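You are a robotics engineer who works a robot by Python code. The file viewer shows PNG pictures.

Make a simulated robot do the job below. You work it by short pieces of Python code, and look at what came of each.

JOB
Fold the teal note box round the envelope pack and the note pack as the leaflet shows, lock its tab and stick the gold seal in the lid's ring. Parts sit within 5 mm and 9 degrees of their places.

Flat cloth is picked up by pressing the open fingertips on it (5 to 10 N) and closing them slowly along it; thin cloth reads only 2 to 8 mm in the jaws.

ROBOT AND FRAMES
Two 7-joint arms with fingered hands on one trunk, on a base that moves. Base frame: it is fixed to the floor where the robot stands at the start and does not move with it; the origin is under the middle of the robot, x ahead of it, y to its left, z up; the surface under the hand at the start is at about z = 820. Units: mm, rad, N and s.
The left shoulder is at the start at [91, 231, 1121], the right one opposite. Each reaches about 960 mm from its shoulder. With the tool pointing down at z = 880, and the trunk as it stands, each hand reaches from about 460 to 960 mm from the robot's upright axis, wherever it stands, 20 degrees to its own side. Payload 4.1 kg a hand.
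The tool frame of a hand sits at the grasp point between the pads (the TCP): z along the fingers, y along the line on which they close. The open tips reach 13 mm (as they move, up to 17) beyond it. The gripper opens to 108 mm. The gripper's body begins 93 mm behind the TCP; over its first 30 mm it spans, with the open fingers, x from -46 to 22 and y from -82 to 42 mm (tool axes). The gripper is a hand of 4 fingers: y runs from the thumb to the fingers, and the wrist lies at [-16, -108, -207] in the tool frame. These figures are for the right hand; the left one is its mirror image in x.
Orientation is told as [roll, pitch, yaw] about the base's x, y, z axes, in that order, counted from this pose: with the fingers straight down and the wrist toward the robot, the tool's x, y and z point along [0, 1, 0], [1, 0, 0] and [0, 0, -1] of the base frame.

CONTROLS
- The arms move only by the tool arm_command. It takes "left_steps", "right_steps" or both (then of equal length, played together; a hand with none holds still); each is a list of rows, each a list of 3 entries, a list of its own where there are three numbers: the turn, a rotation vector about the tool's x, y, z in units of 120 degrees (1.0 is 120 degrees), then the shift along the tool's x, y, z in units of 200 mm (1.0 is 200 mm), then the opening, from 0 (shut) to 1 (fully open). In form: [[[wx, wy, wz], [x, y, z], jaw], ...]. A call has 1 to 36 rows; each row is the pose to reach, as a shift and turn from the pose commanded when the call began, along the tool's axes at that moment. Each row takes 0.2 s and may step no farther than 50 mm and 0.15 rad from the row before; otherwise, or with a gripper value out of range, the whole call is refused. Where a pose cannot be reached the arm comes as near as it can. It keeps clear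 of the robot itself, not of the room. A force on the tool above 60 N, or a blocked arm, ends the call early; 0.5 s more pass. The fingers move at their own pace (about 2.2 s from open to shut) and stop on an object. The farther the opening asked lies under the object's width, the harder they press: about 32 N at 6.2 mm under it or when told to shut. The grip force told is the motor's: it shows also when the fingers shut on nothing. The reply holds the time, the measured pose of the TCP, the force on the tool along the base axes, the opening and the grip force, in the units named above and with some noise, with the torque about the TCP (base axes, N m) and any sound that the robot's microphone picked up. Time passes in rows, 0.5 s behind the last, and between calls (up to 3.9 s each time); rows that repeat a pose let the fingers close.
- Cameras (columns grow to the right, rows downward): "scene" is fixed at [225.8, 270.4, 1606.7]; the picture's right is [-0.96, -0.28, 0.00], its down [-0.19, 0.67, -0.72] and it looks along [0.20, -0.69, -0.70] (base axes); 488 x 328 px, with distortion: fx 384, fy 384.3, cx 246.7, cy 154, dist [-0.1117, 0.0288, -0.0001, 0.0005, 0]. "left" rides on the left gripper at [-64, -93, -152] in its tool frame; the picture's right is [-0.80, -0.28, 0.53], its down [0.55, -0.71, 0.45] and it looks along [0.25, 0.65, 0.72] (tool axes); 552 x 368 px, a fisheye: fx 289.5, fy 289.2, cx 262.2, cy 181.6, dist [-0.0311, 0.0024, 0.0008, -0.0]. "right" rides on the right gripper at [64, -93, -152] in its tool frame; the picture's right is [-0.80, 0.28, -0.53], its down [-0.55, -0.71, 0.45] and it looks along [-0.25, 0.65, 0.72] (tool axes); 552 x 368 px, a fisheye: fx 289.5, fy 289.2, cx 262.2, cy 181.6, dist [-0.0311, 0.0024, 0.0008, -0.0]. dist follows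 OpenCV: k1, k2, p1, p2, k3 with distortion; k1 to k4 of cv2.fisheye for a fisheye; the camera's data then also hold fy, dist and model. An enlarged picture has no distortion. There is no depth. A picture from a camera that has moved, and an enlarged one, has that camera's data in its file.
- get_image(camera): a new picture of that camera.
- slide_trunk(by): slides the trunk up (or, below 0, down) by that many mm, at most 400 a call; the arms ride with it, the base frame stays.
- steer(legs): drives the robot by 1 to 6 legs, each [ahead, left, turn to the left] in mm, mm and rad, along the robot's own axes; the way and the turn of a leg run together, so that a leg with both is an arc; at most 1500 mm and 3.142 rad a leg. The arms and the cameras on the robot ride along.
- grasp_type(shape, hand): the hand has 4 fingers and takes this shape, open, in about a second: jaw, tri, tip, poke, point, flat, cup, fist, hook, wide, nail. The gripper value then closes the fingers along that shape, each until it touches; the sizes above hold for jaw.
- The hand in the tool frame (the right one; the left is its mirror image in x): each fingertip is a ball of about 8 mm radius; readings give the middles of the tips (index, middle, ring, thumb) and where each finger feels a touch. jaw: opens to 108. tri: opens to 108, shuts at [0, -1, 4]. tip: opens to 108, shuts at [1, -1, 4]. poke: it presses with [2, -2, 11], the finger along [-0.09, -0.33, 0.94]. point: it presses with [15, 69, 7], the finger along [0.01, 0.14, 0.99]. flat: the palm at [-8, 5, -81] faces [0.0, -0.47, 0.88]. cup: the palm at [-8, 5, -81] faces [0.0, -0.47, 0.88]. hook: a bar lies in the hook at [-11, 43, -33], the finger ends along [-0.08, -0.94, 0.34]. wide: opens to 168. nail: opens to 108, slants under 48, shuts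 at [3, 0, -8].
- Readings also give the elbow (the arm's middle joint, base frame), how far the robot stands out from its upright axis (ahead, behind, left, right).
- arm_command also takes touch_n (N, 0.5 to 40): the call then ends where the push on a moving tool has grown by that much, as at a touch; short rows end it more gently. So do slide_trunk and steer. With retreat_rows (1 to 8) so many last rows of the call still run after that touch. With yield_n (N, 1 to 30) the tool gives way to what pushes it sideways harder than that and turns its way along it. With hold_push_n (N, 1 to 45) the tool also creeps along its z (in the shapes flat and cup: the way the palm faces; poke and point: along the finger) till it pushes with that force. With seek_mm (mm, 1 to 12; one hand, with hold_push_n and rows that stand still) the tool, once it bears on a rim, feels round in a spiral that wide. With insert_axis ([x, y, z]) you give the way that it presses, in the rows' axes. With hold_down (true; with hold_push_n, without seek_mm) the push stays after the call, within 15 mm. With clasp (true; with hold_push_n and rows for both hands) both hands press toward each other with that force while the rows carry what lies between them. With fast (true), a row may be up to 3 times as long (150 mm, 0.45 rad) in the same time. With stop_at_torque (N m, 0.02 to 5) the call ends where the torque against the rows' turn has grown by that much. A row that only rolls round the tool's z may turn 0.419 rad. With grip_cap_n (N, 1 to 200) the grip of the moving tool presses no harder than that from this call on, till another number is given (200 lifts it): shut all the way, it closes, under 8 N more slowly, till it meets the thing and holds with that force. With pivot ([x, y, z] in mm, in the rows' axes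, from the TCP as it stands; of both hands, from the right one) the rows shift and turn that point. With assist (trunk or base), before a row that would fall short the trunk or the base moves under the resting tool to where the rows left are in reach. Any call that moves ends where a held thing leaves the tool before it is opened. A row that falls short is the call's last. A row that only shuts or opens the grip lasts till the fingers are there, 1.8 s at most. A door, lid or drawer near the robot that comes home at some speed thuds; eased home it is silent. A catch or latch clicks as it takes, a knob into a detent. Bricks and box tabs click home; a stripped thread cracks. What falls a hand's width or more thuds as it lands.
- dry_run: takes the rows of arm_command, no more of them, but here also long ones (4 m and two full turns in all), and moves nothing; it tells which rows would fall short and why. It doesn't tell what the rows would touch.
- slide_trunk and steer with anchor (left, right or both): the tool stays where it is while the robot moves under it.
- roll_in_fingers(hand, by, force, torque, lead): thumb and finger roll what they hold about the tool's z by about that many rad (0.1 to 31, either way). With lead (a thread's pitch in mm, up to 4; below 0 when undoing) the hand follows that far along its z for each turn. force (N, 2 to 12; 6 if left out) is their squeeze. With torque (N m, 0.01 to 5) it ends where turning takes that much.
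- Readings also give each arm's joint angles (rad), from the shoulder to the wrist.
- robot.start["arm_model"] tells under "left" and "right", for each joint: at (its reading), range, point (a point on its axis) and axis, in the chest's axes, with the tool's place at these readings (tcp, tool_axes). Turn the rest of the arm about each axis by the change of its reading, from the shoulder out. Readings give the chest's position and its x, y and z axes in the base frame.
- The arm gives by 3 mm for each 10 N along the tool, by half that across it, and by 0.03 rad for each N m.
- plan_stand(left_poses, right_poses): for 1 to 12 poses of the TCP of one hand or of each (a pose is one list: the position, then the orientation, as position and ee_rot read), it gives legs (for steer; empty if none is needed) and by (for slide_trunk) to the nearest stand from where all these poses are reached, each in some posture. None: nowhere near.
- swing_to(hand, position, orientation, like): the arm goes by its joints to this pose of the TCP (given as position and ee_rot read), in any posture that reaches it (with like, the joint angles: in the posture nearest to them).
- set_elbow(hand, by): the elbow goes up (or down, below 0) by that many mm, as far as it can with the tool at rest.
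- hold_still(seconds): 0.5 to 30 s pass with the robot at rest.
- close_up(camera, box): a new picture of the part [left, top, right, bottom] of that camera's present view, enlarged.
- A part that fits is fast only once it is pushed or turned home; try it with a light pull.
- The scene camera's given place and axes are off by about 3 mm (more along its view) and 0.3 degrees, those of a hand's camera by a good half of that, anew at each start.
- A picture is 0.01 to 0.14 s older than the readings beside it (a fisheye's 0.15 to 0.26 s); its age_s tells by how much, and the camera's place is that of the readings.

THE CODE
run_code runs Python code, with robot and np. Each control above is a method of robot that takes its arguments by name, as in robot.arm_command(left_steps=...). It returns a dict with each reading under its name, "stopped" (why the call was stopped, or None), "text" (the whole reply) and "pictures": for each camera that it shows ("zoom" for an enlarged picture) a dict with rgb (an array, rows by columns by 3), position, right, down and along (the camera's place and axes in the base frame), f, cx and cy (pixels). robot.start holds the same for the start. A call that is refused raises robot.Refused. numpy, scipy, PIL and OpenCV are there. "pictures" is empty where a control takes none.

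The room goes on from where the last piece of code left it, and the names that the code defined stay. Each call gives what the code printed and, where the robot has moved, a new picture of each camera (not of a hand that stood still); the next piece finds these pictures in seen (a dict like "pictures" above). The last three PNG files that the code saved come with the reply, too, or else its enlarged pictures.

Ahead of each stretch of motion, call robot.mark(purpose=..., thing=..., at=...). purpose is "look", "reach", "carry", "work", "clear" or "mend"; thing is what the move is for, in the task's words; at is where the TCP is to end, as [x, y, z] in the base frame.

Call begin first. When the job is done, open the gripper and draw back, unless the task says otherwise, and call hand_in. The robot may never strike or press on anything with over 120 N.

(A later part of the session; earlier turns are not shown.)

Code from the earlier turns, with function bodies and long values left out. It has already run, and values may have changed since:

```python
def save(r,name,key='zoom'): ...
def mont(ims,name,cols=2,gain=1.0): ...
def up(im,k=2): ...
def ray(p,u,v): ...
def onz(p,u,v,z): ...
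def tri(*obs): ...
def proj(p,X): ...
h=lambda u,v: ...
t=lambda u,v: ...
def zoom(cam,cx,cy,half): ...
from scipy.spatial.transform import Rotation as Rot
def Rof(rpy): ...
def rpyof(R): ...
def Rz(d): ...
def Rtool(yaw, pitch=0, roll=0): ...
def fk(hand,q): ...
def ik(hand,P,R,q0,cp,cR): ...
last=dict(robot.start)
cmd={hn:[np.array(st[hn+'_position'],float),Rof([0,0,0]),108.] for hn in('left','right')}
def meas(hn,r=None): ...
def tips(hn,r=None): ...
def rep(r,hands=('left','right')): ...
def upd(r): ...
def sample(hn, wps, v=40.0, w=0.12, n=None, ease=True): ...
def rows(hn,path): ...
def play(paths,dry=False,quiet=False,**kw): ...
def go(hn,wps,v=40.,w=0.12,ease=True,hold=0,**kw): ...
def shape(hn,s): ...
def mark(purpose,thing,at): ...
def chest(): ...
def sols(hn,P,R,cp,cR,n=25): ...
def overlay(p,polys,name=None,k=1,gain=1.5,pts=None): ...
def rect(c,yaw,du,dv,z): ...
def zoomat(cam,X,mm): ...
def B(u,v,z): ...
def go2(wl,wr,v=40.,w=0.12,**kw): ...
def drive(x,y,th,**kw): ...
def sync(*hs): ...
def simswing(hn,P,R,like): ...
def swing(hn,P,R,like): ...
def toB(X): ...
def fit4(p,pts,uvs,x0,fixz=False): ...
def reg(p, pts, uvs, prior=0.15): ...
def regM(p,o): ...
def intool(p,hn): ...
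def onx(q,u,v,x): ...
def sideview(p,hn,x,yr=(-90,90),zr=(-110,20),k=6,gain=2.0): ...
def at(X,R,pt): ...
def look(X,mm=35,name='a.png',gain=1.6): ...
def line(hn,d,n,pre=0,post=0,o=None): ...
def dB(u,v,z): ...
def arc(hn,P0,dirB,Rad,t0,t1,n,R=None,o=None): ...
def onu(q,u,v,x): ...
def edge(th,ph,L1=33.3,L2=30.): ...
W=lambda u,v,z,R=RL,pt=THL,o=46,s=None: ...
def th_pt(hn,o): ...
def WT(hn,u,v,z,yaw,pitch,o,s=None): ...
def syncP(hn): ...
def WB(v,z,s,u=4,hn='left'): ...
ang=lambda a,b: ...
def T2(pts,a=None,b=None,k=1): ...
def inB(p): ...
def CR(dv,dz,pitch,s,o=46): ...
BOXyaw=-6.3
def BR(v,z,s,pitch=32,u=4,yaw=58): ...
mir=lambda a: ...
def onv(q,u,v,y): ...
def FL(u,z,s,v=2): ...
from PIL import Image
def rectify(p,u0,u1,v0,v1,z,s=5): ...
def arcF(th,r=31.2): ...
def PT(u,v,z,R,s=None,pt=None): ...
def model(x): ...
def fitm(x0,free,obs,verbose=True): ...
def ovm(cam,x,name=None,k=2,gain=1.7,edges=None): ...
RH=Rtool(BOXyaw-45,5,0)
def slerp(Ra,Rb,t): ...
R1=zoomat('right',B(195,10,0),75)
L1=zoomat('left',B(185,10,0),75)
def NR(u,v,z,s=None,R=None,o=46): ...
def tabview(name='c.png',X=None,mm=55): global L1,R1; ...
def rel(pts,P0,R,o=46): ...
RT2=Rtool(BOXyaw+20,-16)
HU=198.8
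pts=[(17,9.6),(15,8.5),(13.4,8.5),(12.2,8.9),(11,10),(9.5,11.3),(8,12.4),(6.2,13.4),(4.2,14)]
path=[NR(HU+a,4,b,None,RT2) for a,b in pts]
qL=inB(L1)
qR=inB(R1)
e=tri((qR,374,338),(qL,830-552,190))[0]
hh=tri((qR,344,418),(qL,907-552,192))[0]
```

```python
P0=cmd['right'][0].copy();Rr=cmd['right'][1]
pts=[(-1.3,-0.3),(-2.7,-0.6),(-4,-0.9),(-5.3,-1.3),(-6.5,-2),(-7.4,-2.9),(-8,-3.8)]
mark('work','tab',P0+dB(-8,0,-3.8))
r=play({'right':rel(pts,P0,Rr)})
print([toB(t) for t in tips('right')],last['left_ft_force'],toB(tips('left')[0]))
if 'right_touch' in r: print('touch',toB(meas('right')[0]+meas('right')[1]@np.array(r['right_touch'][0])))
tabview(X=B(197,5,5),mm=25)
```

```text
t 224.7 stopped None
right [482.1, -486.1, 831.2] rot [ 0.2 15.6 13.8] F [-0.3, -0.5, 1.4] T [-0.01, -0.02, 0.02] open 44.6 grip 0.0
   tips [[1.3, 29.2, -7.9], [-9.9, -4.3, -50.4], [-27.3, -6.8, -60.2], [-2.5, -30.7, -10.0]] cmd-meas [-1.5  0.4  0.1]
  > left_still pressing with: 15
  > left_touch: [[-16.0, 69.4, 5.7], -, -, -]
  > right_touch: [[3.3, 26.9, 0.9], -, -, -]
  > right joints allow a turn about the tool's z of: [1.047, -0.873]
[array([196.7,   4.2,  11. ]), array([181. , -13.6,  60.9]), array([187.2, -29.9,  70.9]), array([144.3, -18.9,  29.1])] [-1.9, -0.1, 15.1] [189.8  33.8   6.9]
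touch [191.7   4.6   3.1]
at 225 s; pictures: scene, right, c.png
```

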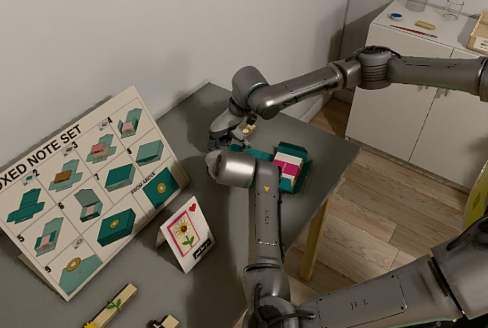

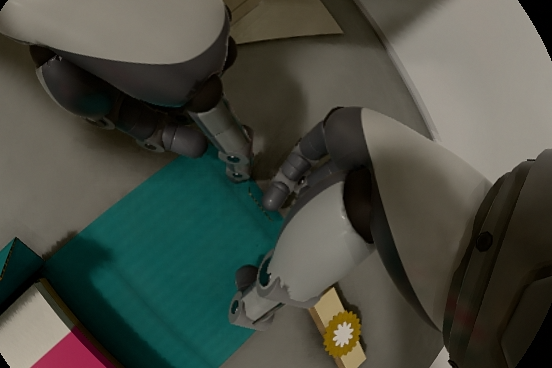

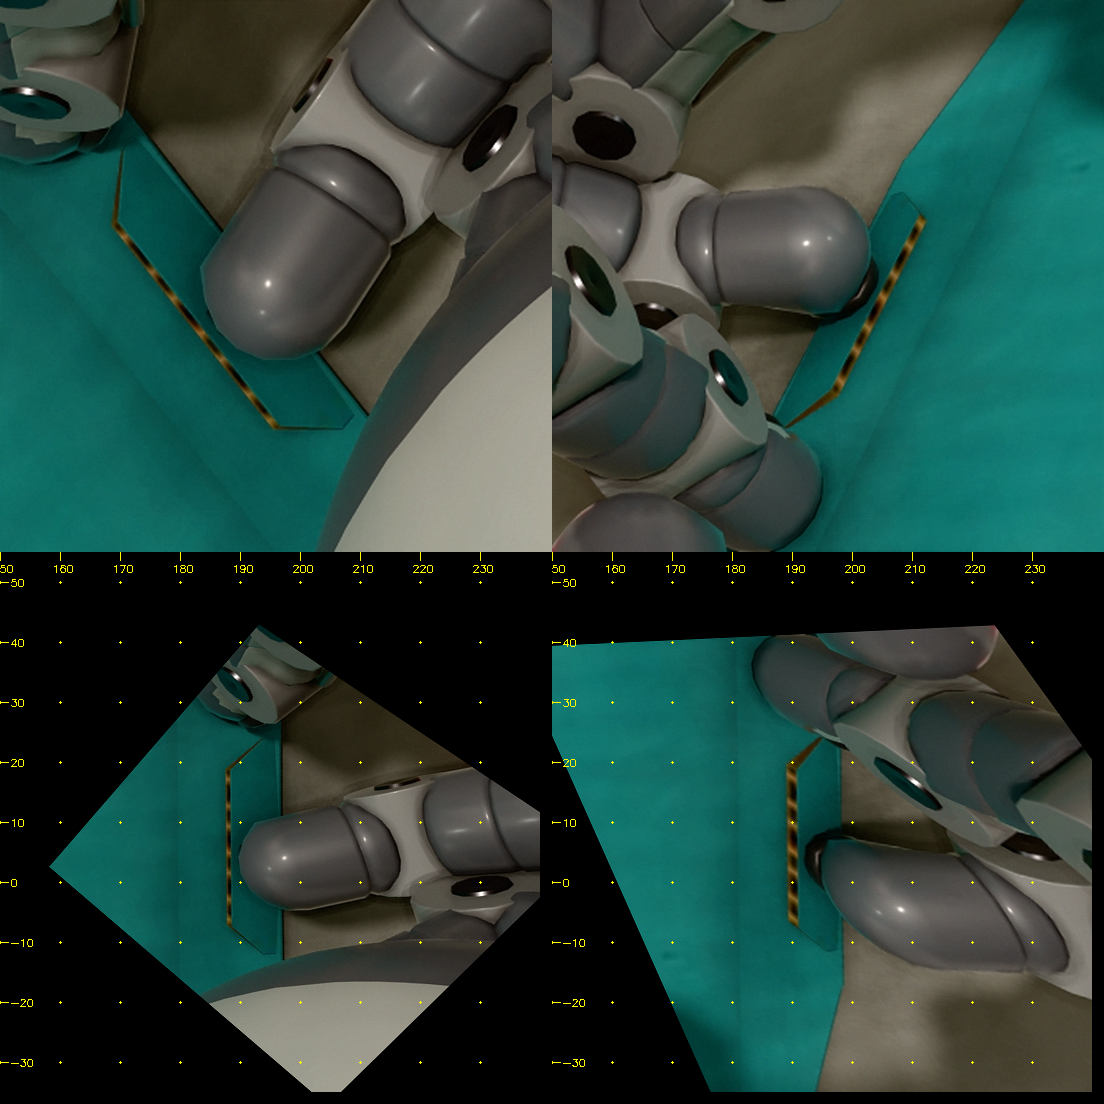

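```python
IB=np.array([0.9,29.3,-7.3])
wr=[NR(200,4,14.5,2.5,RT2),NR(207,2,16,4,RT2),NR(211,-12,15,6,RT2),NR(208,-23,12,5,RT2)]
pr=sample('right',wr)
Pl,Rl,ol=cmd['left'];print(Rot.from_matrix(Rl.T@RH).as_rotvec())
pl=[tuple(cmd['left'])]*4+sample('left',[(Pl+dB(-2,2,12),Rl,ol,6),(Pl+dB(-22,-22,16),Rl,ol,9)])
print(len(pl),len(pr))
mark('reach','lip',pr[-1][0])
r=play({'left':pl,'right':pr})
print([toB(t) for t in tips('right')],toB(tips('left')[0]))
tabview(X=B(190,-5,5),mm=40)
```

```text
[0. 0. 0.]
11 11
t 228.0 stopped None
left [453.3, -404.7, 825.3] rot [ -0.2  -5.  -51.3] F [-0.8, -0.5, -0.5] T [-0.01, 0.01, 0.02] open 0.0 grip 0.1
   tips [[-15.5, 66.8, 0.5], [10.6, -8.4, -60.9], [26.6, -9.4, -67.8], [-10.7, 35.3, -29.5]] cmd-meas [-1.8  0.3  8.1]
right [491.3, -515.5, 832.2] rot [ 0.3 15.7 13.8] F [0.0, -0.1, 0.0] T [0.0, -0.01, 0.02] open 47.1 grip 0.1
   tips [[-0.4, 31.0, -7.5], [-9.9, -4.3, -50.4], [-27.3, -6.8, -60.2], [-2.5, -30.7, -10.0]] cmd-meas [-1.   1.5  0.9]
  > left joints allow a turn about the tool's z of: [2.443, -1.396]
  > right joints allow a turn about the tool's z of: [1.222, -0.698]
[array([211.2, -25. ,  11. ]), array([193.5, -41.8,  61.8]), array([199.7, -58.1,  71.9]), array([156.7, -47.1,  30.1])] [167.3  12.4  10.7]
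at 228 s; pictures: scene, right, left, c.png
```

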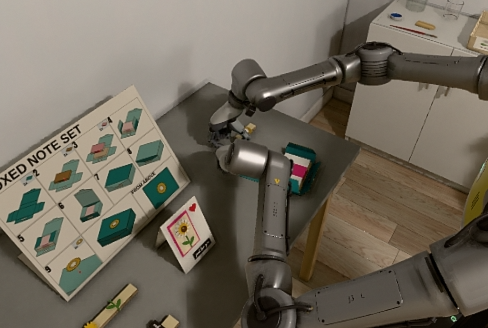

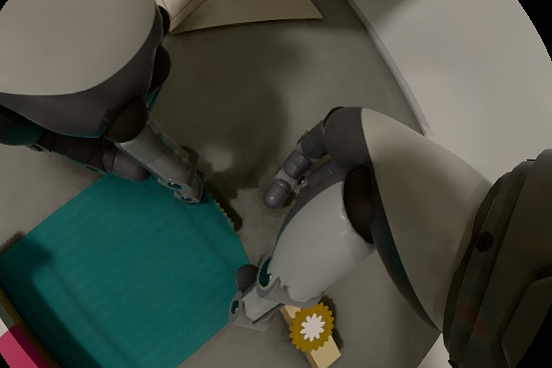

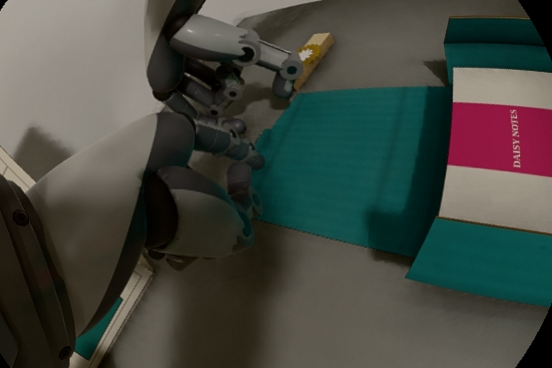

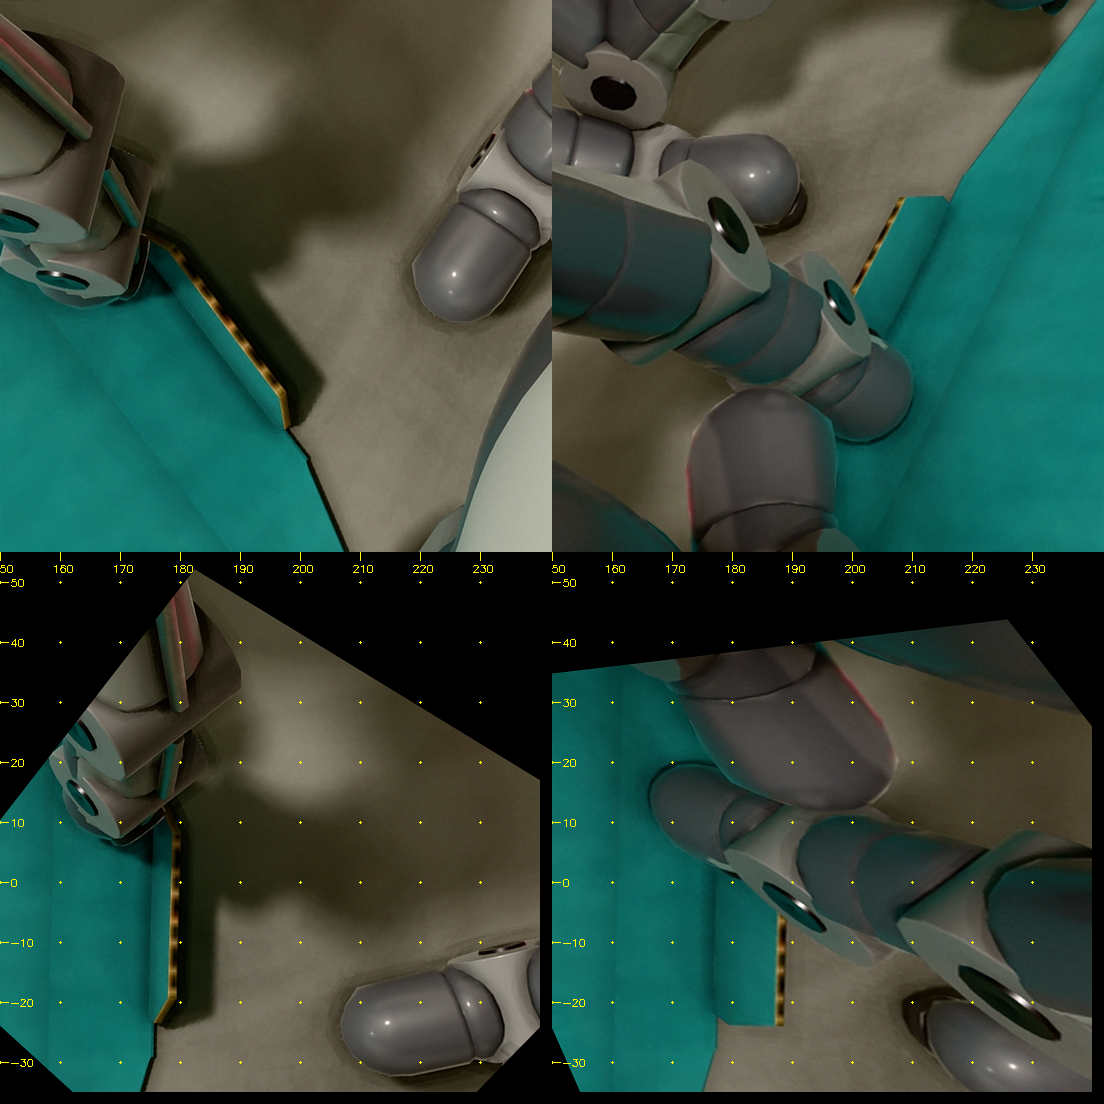

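```python
syncP('left');syncP('right')
S1=zoomat('scene',B(-10,0,20),85);Image.fromarray(up(np.clip(S1['rgb']*1.7,0,255).astype(np.uint8),2)).save('a.png')
Rf=robot.get_image(camera='right')['pictures']['right'];Lf=robot.get_image(camera='left')['pictures']['left']
mont([rectify(inB(Rf),0,230,-130,90,1.5,4),rectify(inB(Lf),0,230,-130,90,1.5,4)],'b.png',2)
qL=inB(L1);qR=inB(R1)
e=tri((qR,283,394),(qL,902-552,199))[0];hh=tri((qR,287,429),(qL,950-552,203))[0];print(e,hh,np.degrees(np.arctan2(e[2]-hh[2],e[0]-hh[0])))
```

```text
[176.6 -17.1  10.4] [176.5 -22.9   2. ] 89.66831373433808
at 228 s; pictures: a.png, b.png
```

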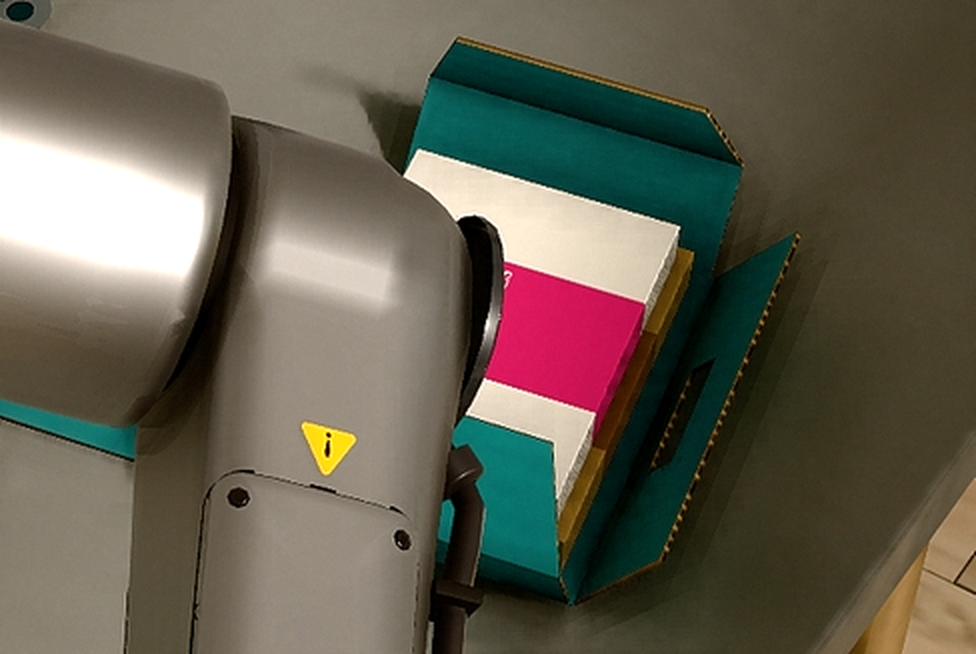

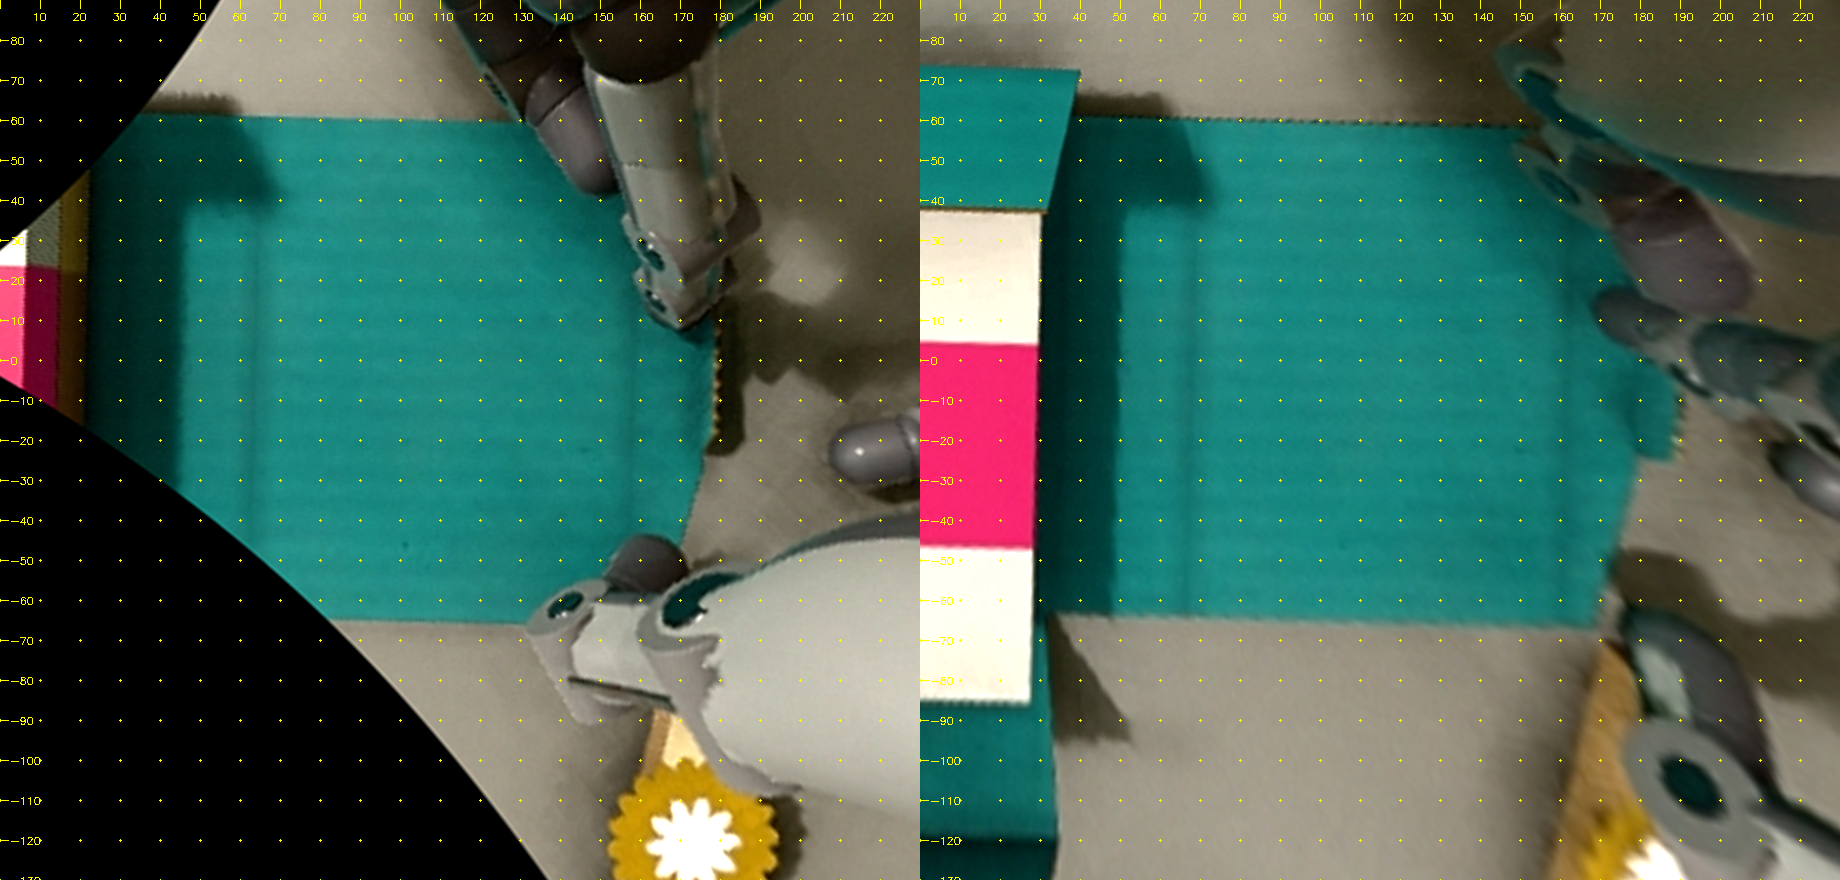

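```python
PL=np.array(last['left_fingertips'][0],float);IB=np.array(last['right_fingertips'][0],float)
wl=[PT(160,8,15,RH,5),PT(146,1,12,RH,5)]
wr=[NR(195,-33,12,7,RT2),NR(184,-36,10.5,5,RT2)]
mark('reach','lip',wr[-1][0])
r=go2(wl,wr)
mark('work','lid',PT(146,1,6,RH)[0])
r=play({'left':line('left',[0,0,-14],6)},touch_n=10)
print([toB(t) for t in tips('right')],toB(tips('left')[0]))
def tabview(name='c.png',X=None,mm=55,box=(130,220,-65,25)):
    global R1,L1
    R1=zoomat('right',X,mm);L1=zoomat('left',X,mm)
    a=np.clip(R1['rgb']*1.8,0,255).astype(np.uint8);b=np.clip(L1['rgb']*1.8,0,255).astype(np.uint8)
    mont([a,b,rectify(inB(R1),*box,2,6),rectify(inB(L1),*box,2,6)],name,2)
tabview(X=B(172,-25,5),mm=35)
```

```text
t 229.6 stopped None
left [429.4, -416.0, 825.7] rot [  0.3  -3.7 -51.3] F [0.3, 0.5, 0.4] T [-0.01, -0.01, 0.02] open 0.0 grip 0.0
   tips [[-15.5, 66.8, 0.5], [10.6, -8.4, -60.9], [26.6, -9.4, -67.8], [-10.7, 35.3, -29.5]] cmd-meas [1.5 2.3 1. ]
right [461.9, -522.2, 829.9] rot [ 0.2 15.7 13.8] F [-0.4, 0.9, -0.3] T [0.01, 0.03, -0.01] open 47.1 grip 0.1
   tips [[-0.4, 31.0, -7.5], [-9.9, -4.3, -50.4], [-27.3, -6.8, -60.2], [-2.5, -30.7, -10.0]] cmd-meas [ 1.2 -1.2  1.9]
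  > left joints allow a turn about the tool's z of: [2.618, -1.396]
  > right joints allow a turn about the tool's z of: [1.047, -1.047]
t 231.4 stopped stopped in row 6 (left hand): the force on the tool changed by as much as was asked; the commanded pose now lies on the row's line, as far along as the tool got
left [430.6, -416.4, 821.1] rot [  0.3  -4.9 -51.2] F [-0.2, 1.0, 4.4] T [-0.26, -0.09, 0.01] open 104.0 grip 0.1
   tips [[-15.0, 67.8, -0.1], [10.6, -8.4, -60.9], [26.6, -9.4, -67.8], [-10.7, 35.3, -29.5]] cmd-meas [0. 0. 0.]
  > left_touch: [[-15.2, 66.9, 5.4], -, -, -]
  > left joints allow a turn about the tool's z of: [2.618, -1.396]
  > stopped in row 6 (left hand): the force on the tool changed by as much as was asked; the commanded pose now lies on the row's line, as far along as the tool got
[array([182.7, -34.7,   9.1]), array([165. , -51.5,  59.9]), array([171.2, -67.8,  70. ]), array([128.2, -56.8,  28.2])] [147.2  -2.    6.9]
at 231 s; pictures: scene, right, left, c.png
```

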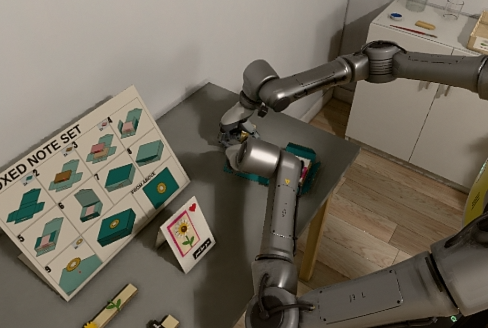

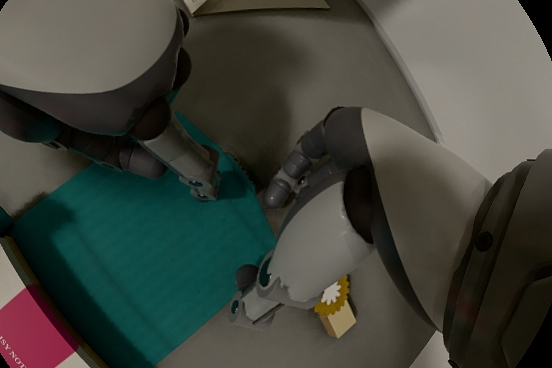

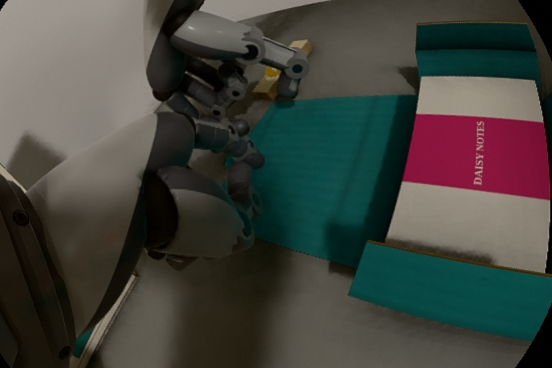

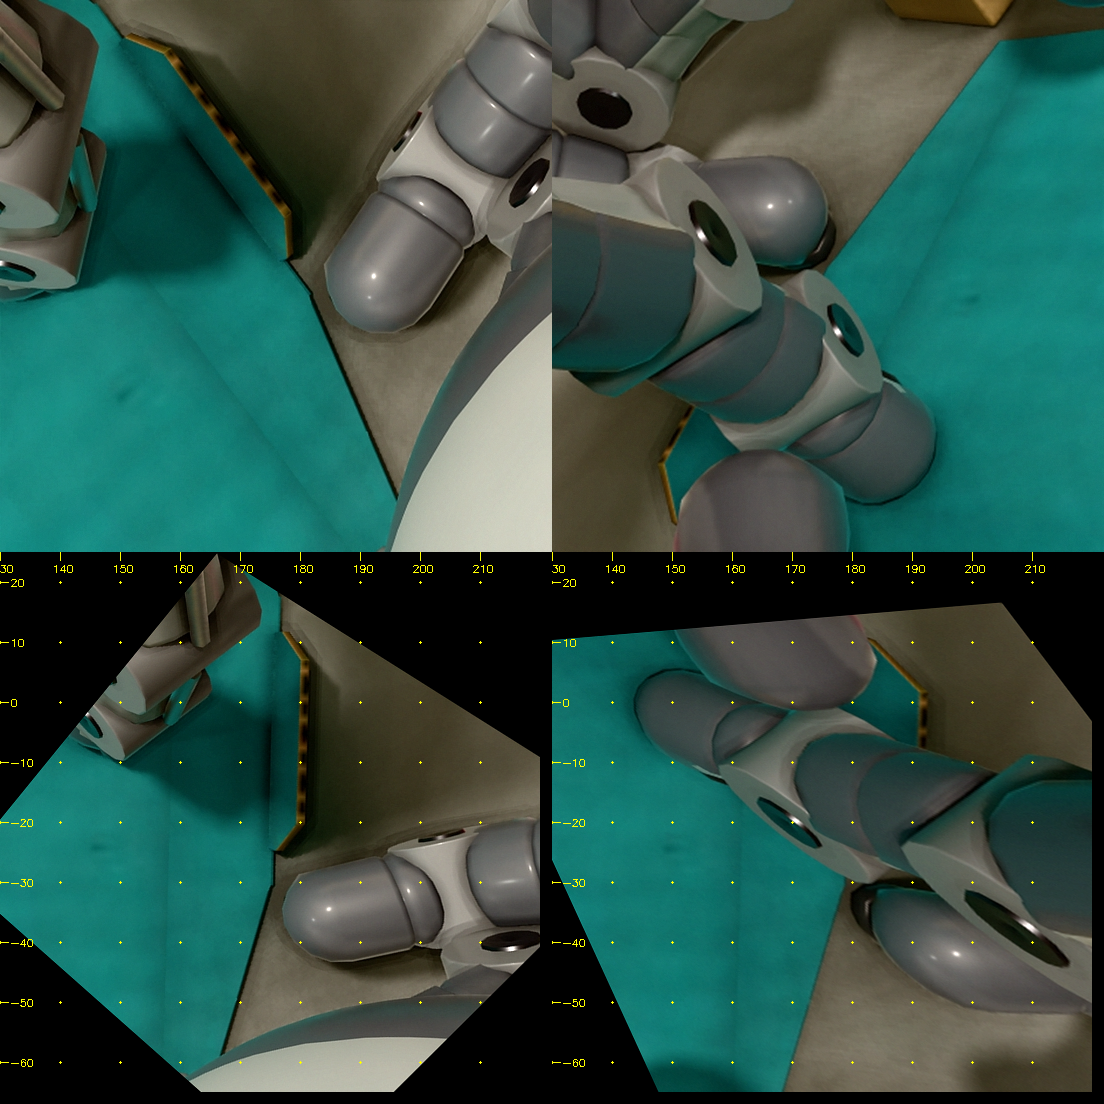

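```python
r=play({'left':line('left',[0,0,-6],2)},quiet=True);print(last['left_ft_force'])
syncP('right')
mark('reach','lip',cmd['right'][0]+dB(-5.8,0,-1))
r=play({'right':line('right',dB(-5.8,0,0),5,pre=2,post=1)},hold_push_n=1.5)
print([toB(t) for t in tips('right')],toB(tips('left')[0]),last['left_ft_force'])
tabview(X=B(172,-30,5),mm=25)
```

```text
[-1.8, 2.2, 10.8]
t 234.4 stopped None
right [457.4, -522.7, 830.1] rot [ 0.2 15.6 13.4] F [6.1, -2.8, 0.7] T [-0.02, -0.07, -0.12] open 48.8 grip 0.1
   tips [[0.0, 33.4, -7.6], [-9.9, -4.3, -50.4], [-27.3, -6.8, -60.2], [-2.5, -30.7, -10.0]] cmd-meas [0. 0. 0.]
  > left_touch: [[-16.9, 71.3, 4.5], -, -, -]
  > right_touch: [[2.8, 32.1, 0.8], -, -, -]
  > right joints allow a turn about the tool's z of: [1.222, -1.047]
[array([180.4, -34.9,   8.4]), array([160.4, -52.7,  59.8]), array([166.5, -69.1,  69.8]), array([123.7, -57.9,  28. ])] [147.1  -1.5   6.7] [-1.6, 1.9, 12.3]
at 235 s; pictures: scene, right, c.png
```

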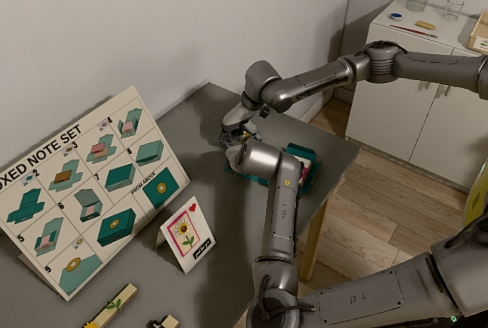

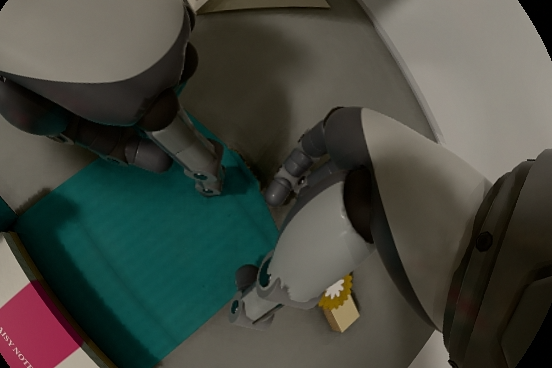

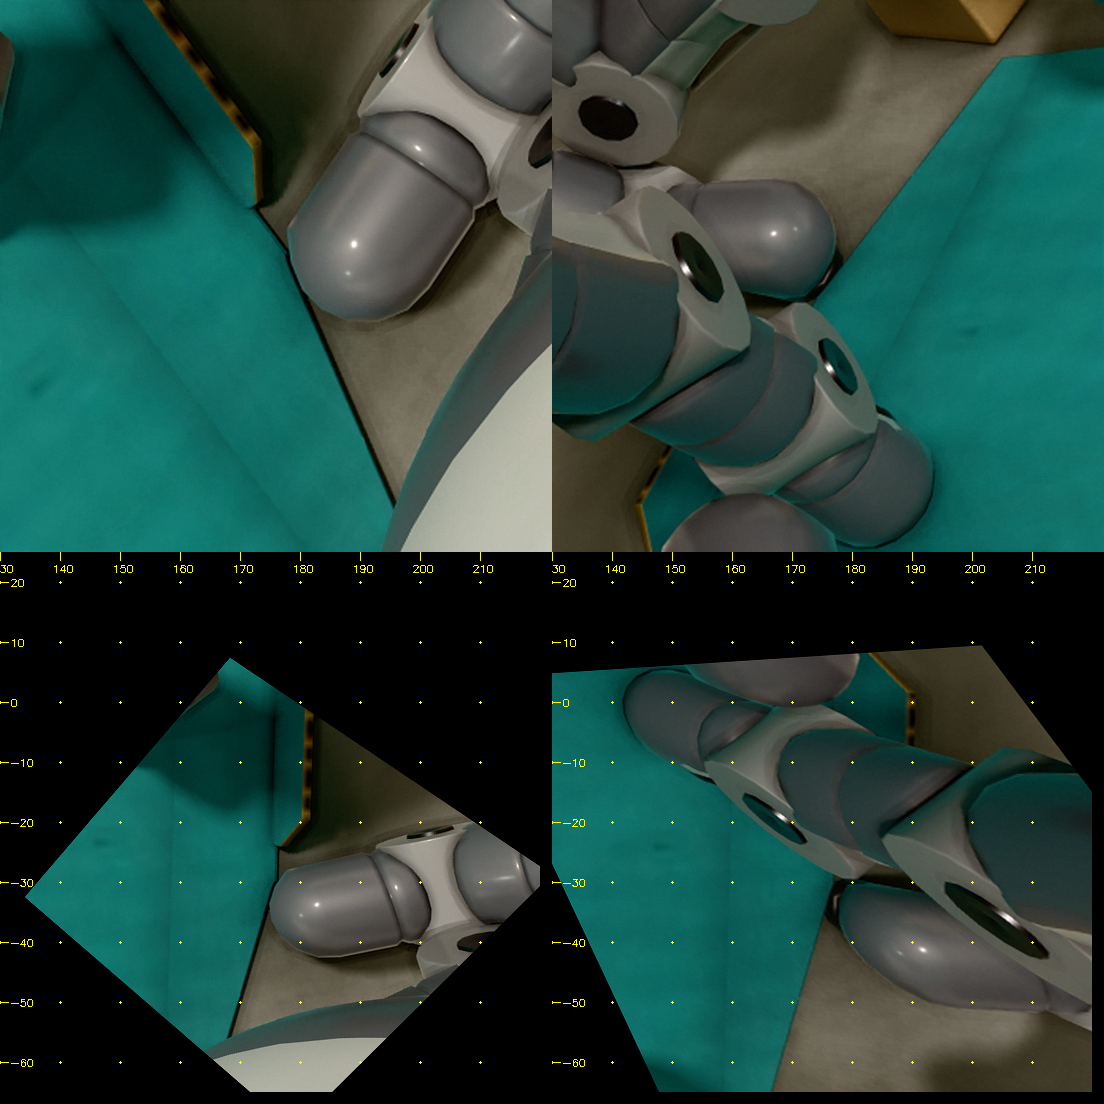

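```python
P0=cmd['right'][0].copy();Rr=cmd['right'][1]
pts=[(-0.1,1.3),(-0.4,2.8),(-1,4.4),(-1.9,6.1),(-3.1,7.8),(-4.6,9.4),(-6.3,10.7),(-8.2,11.6),(-10,12.2)]
mark('work','lip',P0+dB(-10,0,12.2))
r=play({'right':rel(pts,P0,Rr)})
print([toB(t) for t in tips('right')],last['left_ft_force'],toB(tips('left')[0]))
if 'right_touch' in r: print('touch',toB(meas('right')[0]+meas('right')[1]@np.array(r['right_touch'][0])))
tabview(X=B(165,-35,10),mm=35,box=(130,220,-80,10))
```

```text
t 237.4 stopped None
right [444.9, -520.8, 842.2] rot [ 0.3 15.8 13.6] F [0.2, -0.7, 0.0] T [0.03, -0.04, -0.02] open 45.0 grip 0.1
   tips [[0.8, 30.1, -8.6], [-9.9, -4.3, -50.4], [-27.3, -6.8, -60.2], [-2.5, -30.7, -10.0]] cmd-meas [ 2.6 -0.8  0.1]
  > left_touch: [[-17.3, 69.1, 5.1], -, -, -]
  > right joints allow a turn about the tool's z of: [1.222, -1.222]
[array([164.7, -34.5,  22.3]), array([148. , -52.2,  71.8]), array([154.1, -68.5,  81.9]), array([111.2, -57.4,  40.1])] [-2.1, 1.4, 10.5] [145.2  -1.7   6. ]
at 237 s; pictures: scene, right, c.png
```

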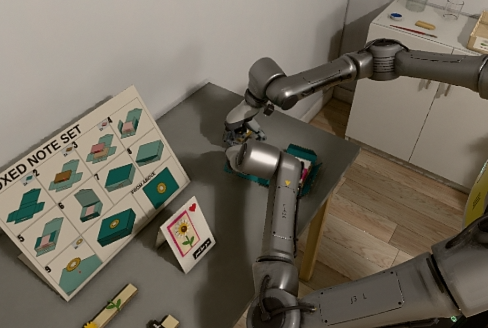

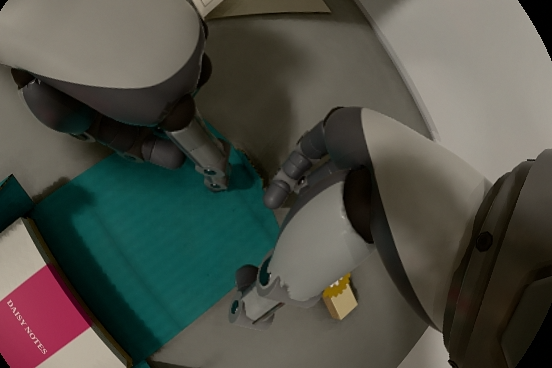

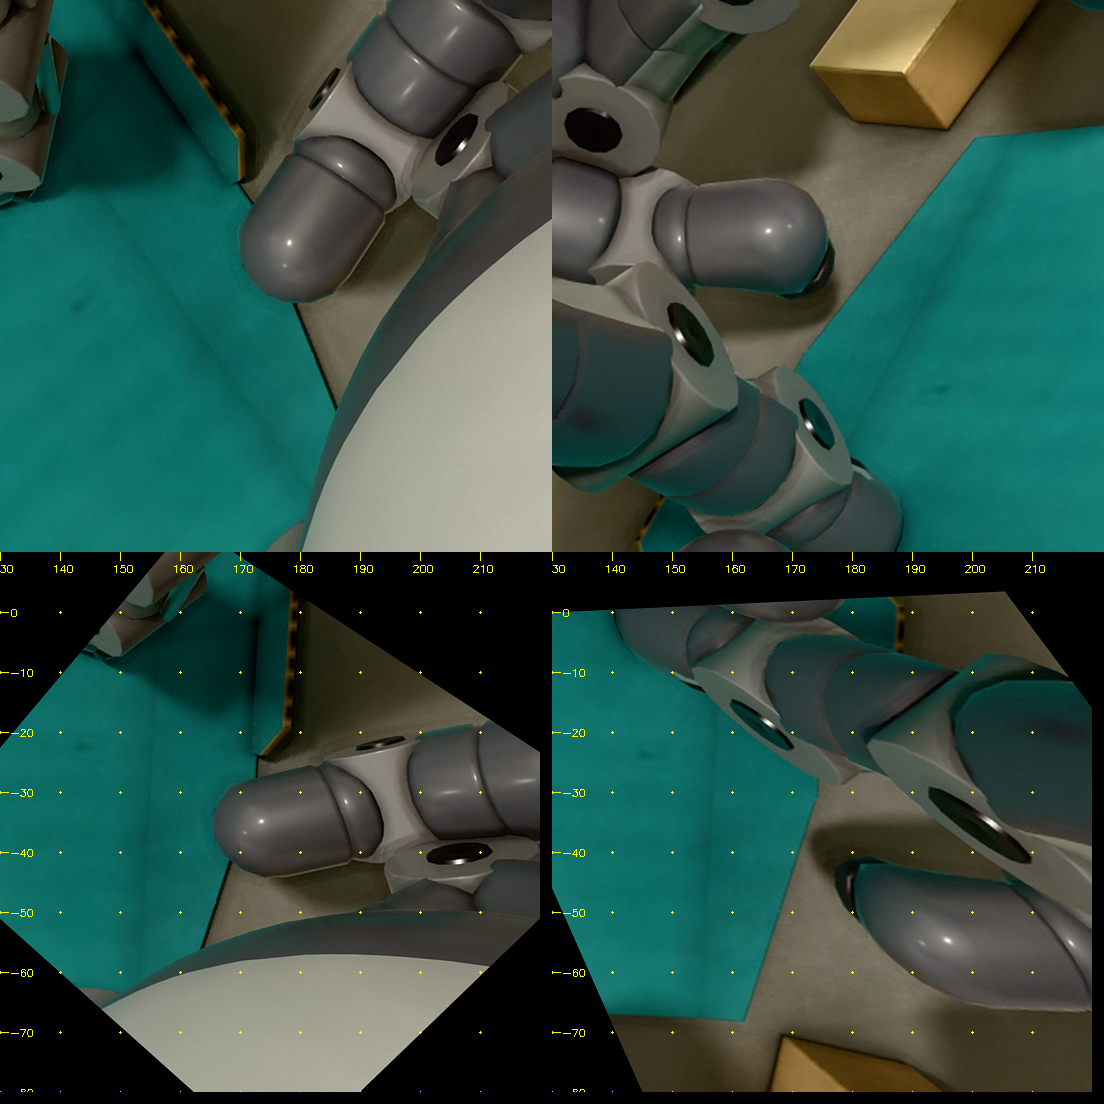

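```python
syncP('right');IB=np.array(last['right_fingertips'][0],float)
wr=[NR(180,-30,21,8,RT2),NR(186,-13,15,8,RT2),NR(183,-8,10,4,RT2)]
mark('mend','lip',wr[-1][0])
r=go('right',wr,quiet=True)
r=play({'right':line('right',dB(-1,0,0),3,post=1)},hold_push_n=1.5)
print([toB(t) for t in tips('right')],toB(tips('left')[0]),last['left_ft_force'])
tabview(X=B(172,-8,5),mm=25,box=(130,220,-50,40))
```

```text
t 240.5 stopped None
right [465.7, -496.6, 828.7] rot [ 0.1 15.8 13.6] F [-0.3, 0.5, 1.5] T [-0.02, -0.02, -0.01] open 45.2 grip 0.0
   tips [[0.8, 30.1, -8.6], [-9.9, -4.3, -50.4], [-27.3, -6.8, -60.2], [-2.5, -30.7, -10.0]] cmd-meas [0. 0. 0.]
  > left_touch: [[-17.0, 70.2, 4.9], -, -, -]
  > right_touch: [[4.2, 26.5, -0.8], -, -, -]
  > right joints allow a turn about the tool's z of: [0.873, -1.047]
[array([182.7,  -8.2,   8.8]), array([166. , -25.7,  58.4]), array([172.1, -42. ,  68.4]), array([129.2, -31.1,  26.7])] [145.2  -1.5   5.9] [-2.5, 1.0, 10.9]
at 241 s; pictures: scene, right, c.png
```

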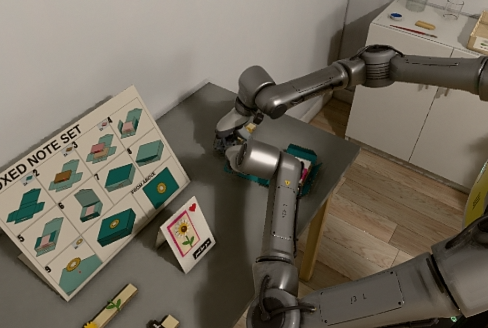

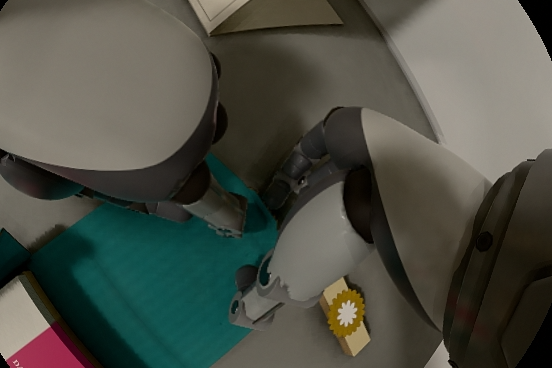

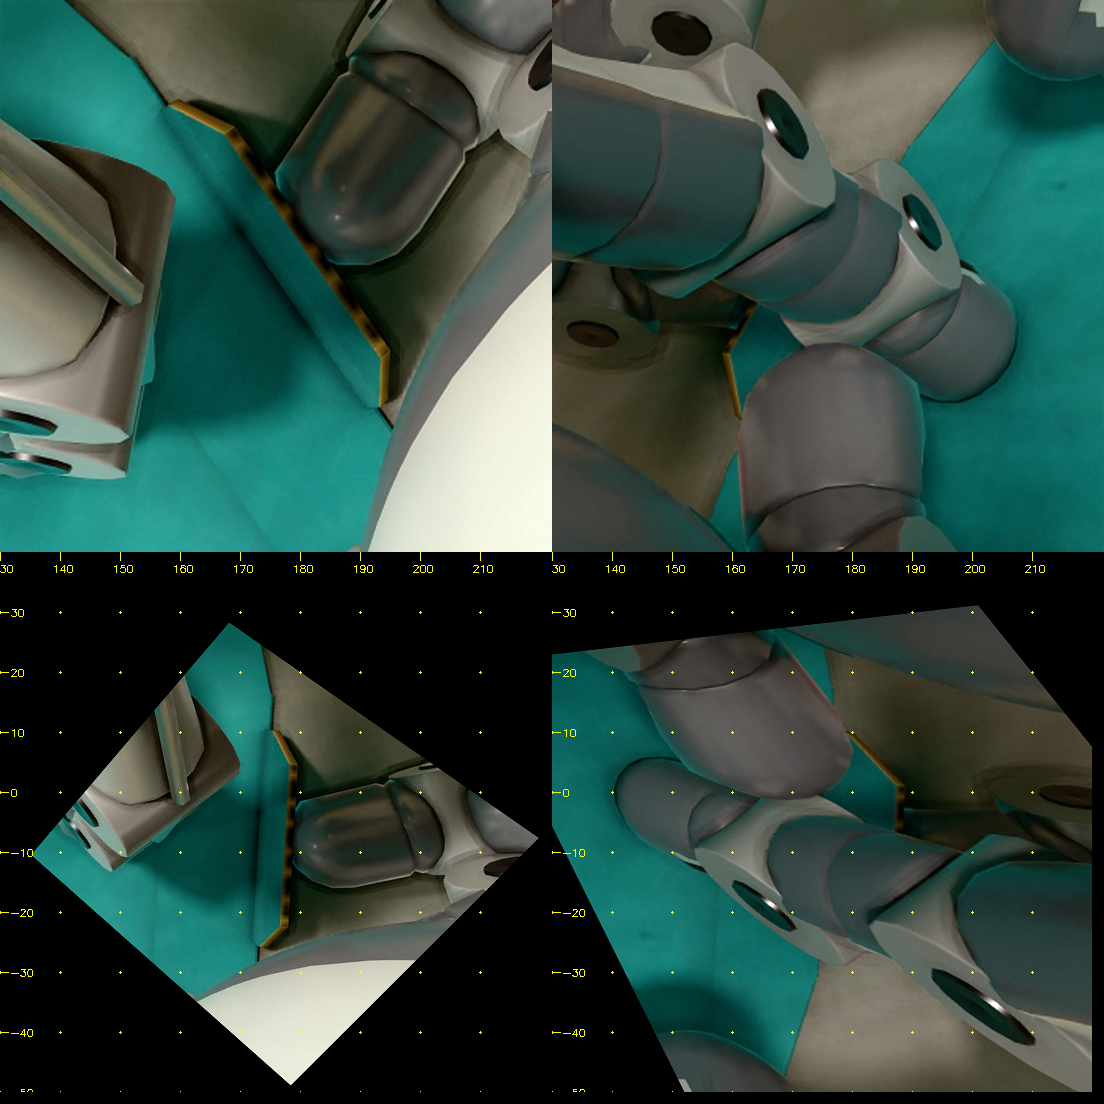

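```python
P0=cmd['right'][0].copy();Rr=cmd['right'][1]
pts=[(-2.2,0),(-4.4,0),(-6.2,0),(-7,1.4),(-7.8,3),(-8.8,4.7),(-10,6.4),(-11.4,8),(-13,9.4),(-14.8,10.4),(-16.5,11)]
mark('work','lip',P0+dB(-16.5,0,11))
r=play({'right':rel(pts,P0,Rr)})
print([toB(t) for t in tips('right')],last['left_ft_force'],toB(tips('left')[0]))
if 'right_touch' in r: print('touch',toB(meas('right')[0]+meas('right')[1]@np.array(r['right_touch'][0])))
tabview(X=B(162,-15,10),mm=35,box=(130,220,-70,20))
```

```text
t 243.2 stopped None
right [452.0, -493.9, 843.1] rot [ 0.2 15.3 13.6] F [7.2, 0.3, 4.4] T [0.06, -0.1, -0.07] open 44.0 grip 0.1
   tips [[0.6, 25.5, -9.7], [-9.9, -4.3, -50.4], [-27.3, -6.8, -60.2], [-2.5, -30.7, -10.0]] cmd-meas [-2.7 -0.9 -3.4]
  > left_touch: [[-15.5, 70.9, 0.2], -, -, -]
  > right_touch: [[4.4, 23.3, -0.6], -, -, -]
  > right joints allow a turn about the tool's z of: [0.873, -1.222]
[array([165. ,  -8.6,  25.7]), array([151.7, -24.7,  72.8]), array([157.8, -41.1,  82.9]), array([115.2, -29.9,  40.8])] [-3.6, 1.6, 10.6] [144.6  -1.5   5.7]
touch [159.5  -6.6  17.5]
at 243 s; pictures: scene, right, c.png
```

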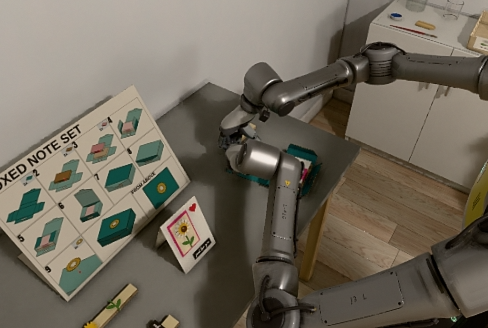

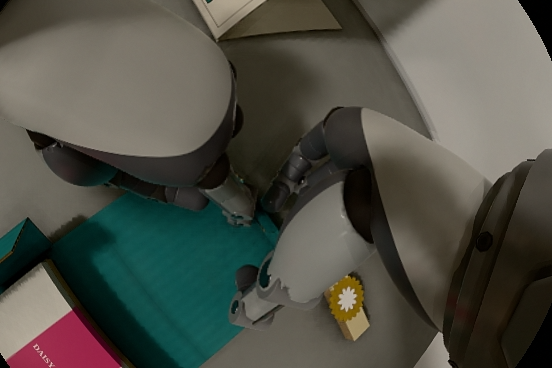

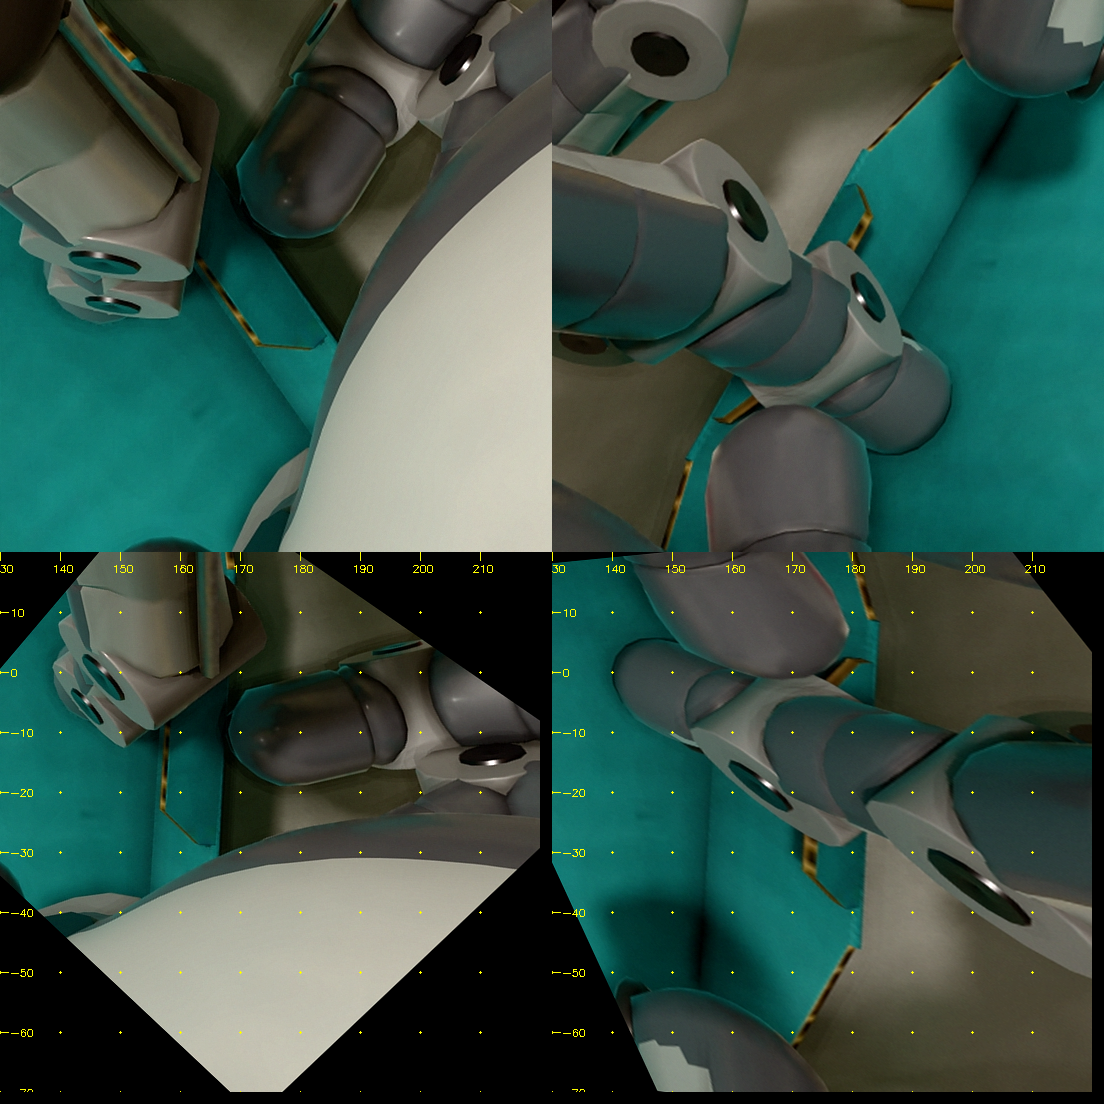

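```python
cp,cR=chest()
q0=np.array([0.6,0.8,-1.0,2.4,0.4,-1.2,0.])
for yaw,pitch,roll in[(-92.5,0,50),(-92.5,0,42),(-92.5,0,56)]:
    R=Rtool(BOXyaw+yaw,pitch,roll)
    for X in(B(-42,0,22),B(-85,0,60)):
        q_,e1,e2,pts=ik('left',X,R,q0,cp,cR)
        print(roll,q_.round(2),round(e1,1),round(e2,3),[tuple(int(a) for a in toB(p)) for p in pts[3:]],pts[3])
RC=Rtool(BOXyaw-92.5,0,48)
Pl=cmd['left'][0]
wl=[(Pl+[0,0,25],RH,108,9),(B(85,65,70),slerp(RH,RC,.1),108,25),(B(0,45,125),slerp(RH,RC,.55),108,35),(B(-88,2,66),RC,108,30),(B(-42,0,22),RC,108,20)]
go('left',wl,dry=True)
Sf=robot.get_image(camera='scene')['pictures']['scene']
for uv in[(359,149),(325,200),(335,186)]: print(toB(onz(Sf,*uv,820)))
```

```text
50 [ 0.6  0.5 -1.2  2.2 -0.1 -1.2 -0.1] 0.0 0.0 [(-178, 435, 64), (-181, 325, 66), (-185, 114, 167), (-153, 80, 139)] [185.5  -7.6 884.6]
50 [ 0.6  0.5 -1.3  2.4 -0.1 -1.4 -0.1] 0.0 0.0 [(-169, 416, 66), (-190, 308, 81), (-228, 114, 205), (-196, 80, 177)] [192.7 -28.1 886.6]
42 [ 0.6  0.5 -1.2  2.3  0.1 -1.2 -0.1] 0.0 0.0 [(-162, 434, 79), (-164, 324, 85), (-163, 113, 186), (-135, 79, 154)] [201.5 -10.5 899.1]
42 [ 0.7  0.5 -1.2  2.4  0.1 -1.4  0. ] 0.0 0.0 [(-153, 415, 81), (-172, 308, 100), (-206, 113, 224), (-178, 79, 192)] [208.6 -30.2 901.9]
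56 [ 0.6  0.5 -1.3  2.2 -0.3 -1.2 -0.1] 0.0 0.0 [(-191, 437, 54), (-193, 327, 52), (-199, 115, 151), (-164, 80, 126)] [173.3  -4.5 874.8]
56 [ 0.6  0.5 -1.3  2.4 -0.3 -1.4 -0.1] 0.0 0.0 [(-181, 418, 56), (-202, 310, 66), (-242, 115, 189), (-207, 80, 164)] [180.3 -24.8 876.1]
every row is in reach
left fingertips at the last pose, as now bent (base frame): [[252.0, -519.0, 829.0], [237.0, -441.0, 892.0], [243.0, -440.0, 908.0], [238.0, -484.0, 853.0]]
[-166.6 -176.4    0. ]
[-119.    53.1    0. ]
[-132.4   -4.7    0. ]
at 243 s; pictures: scene
```

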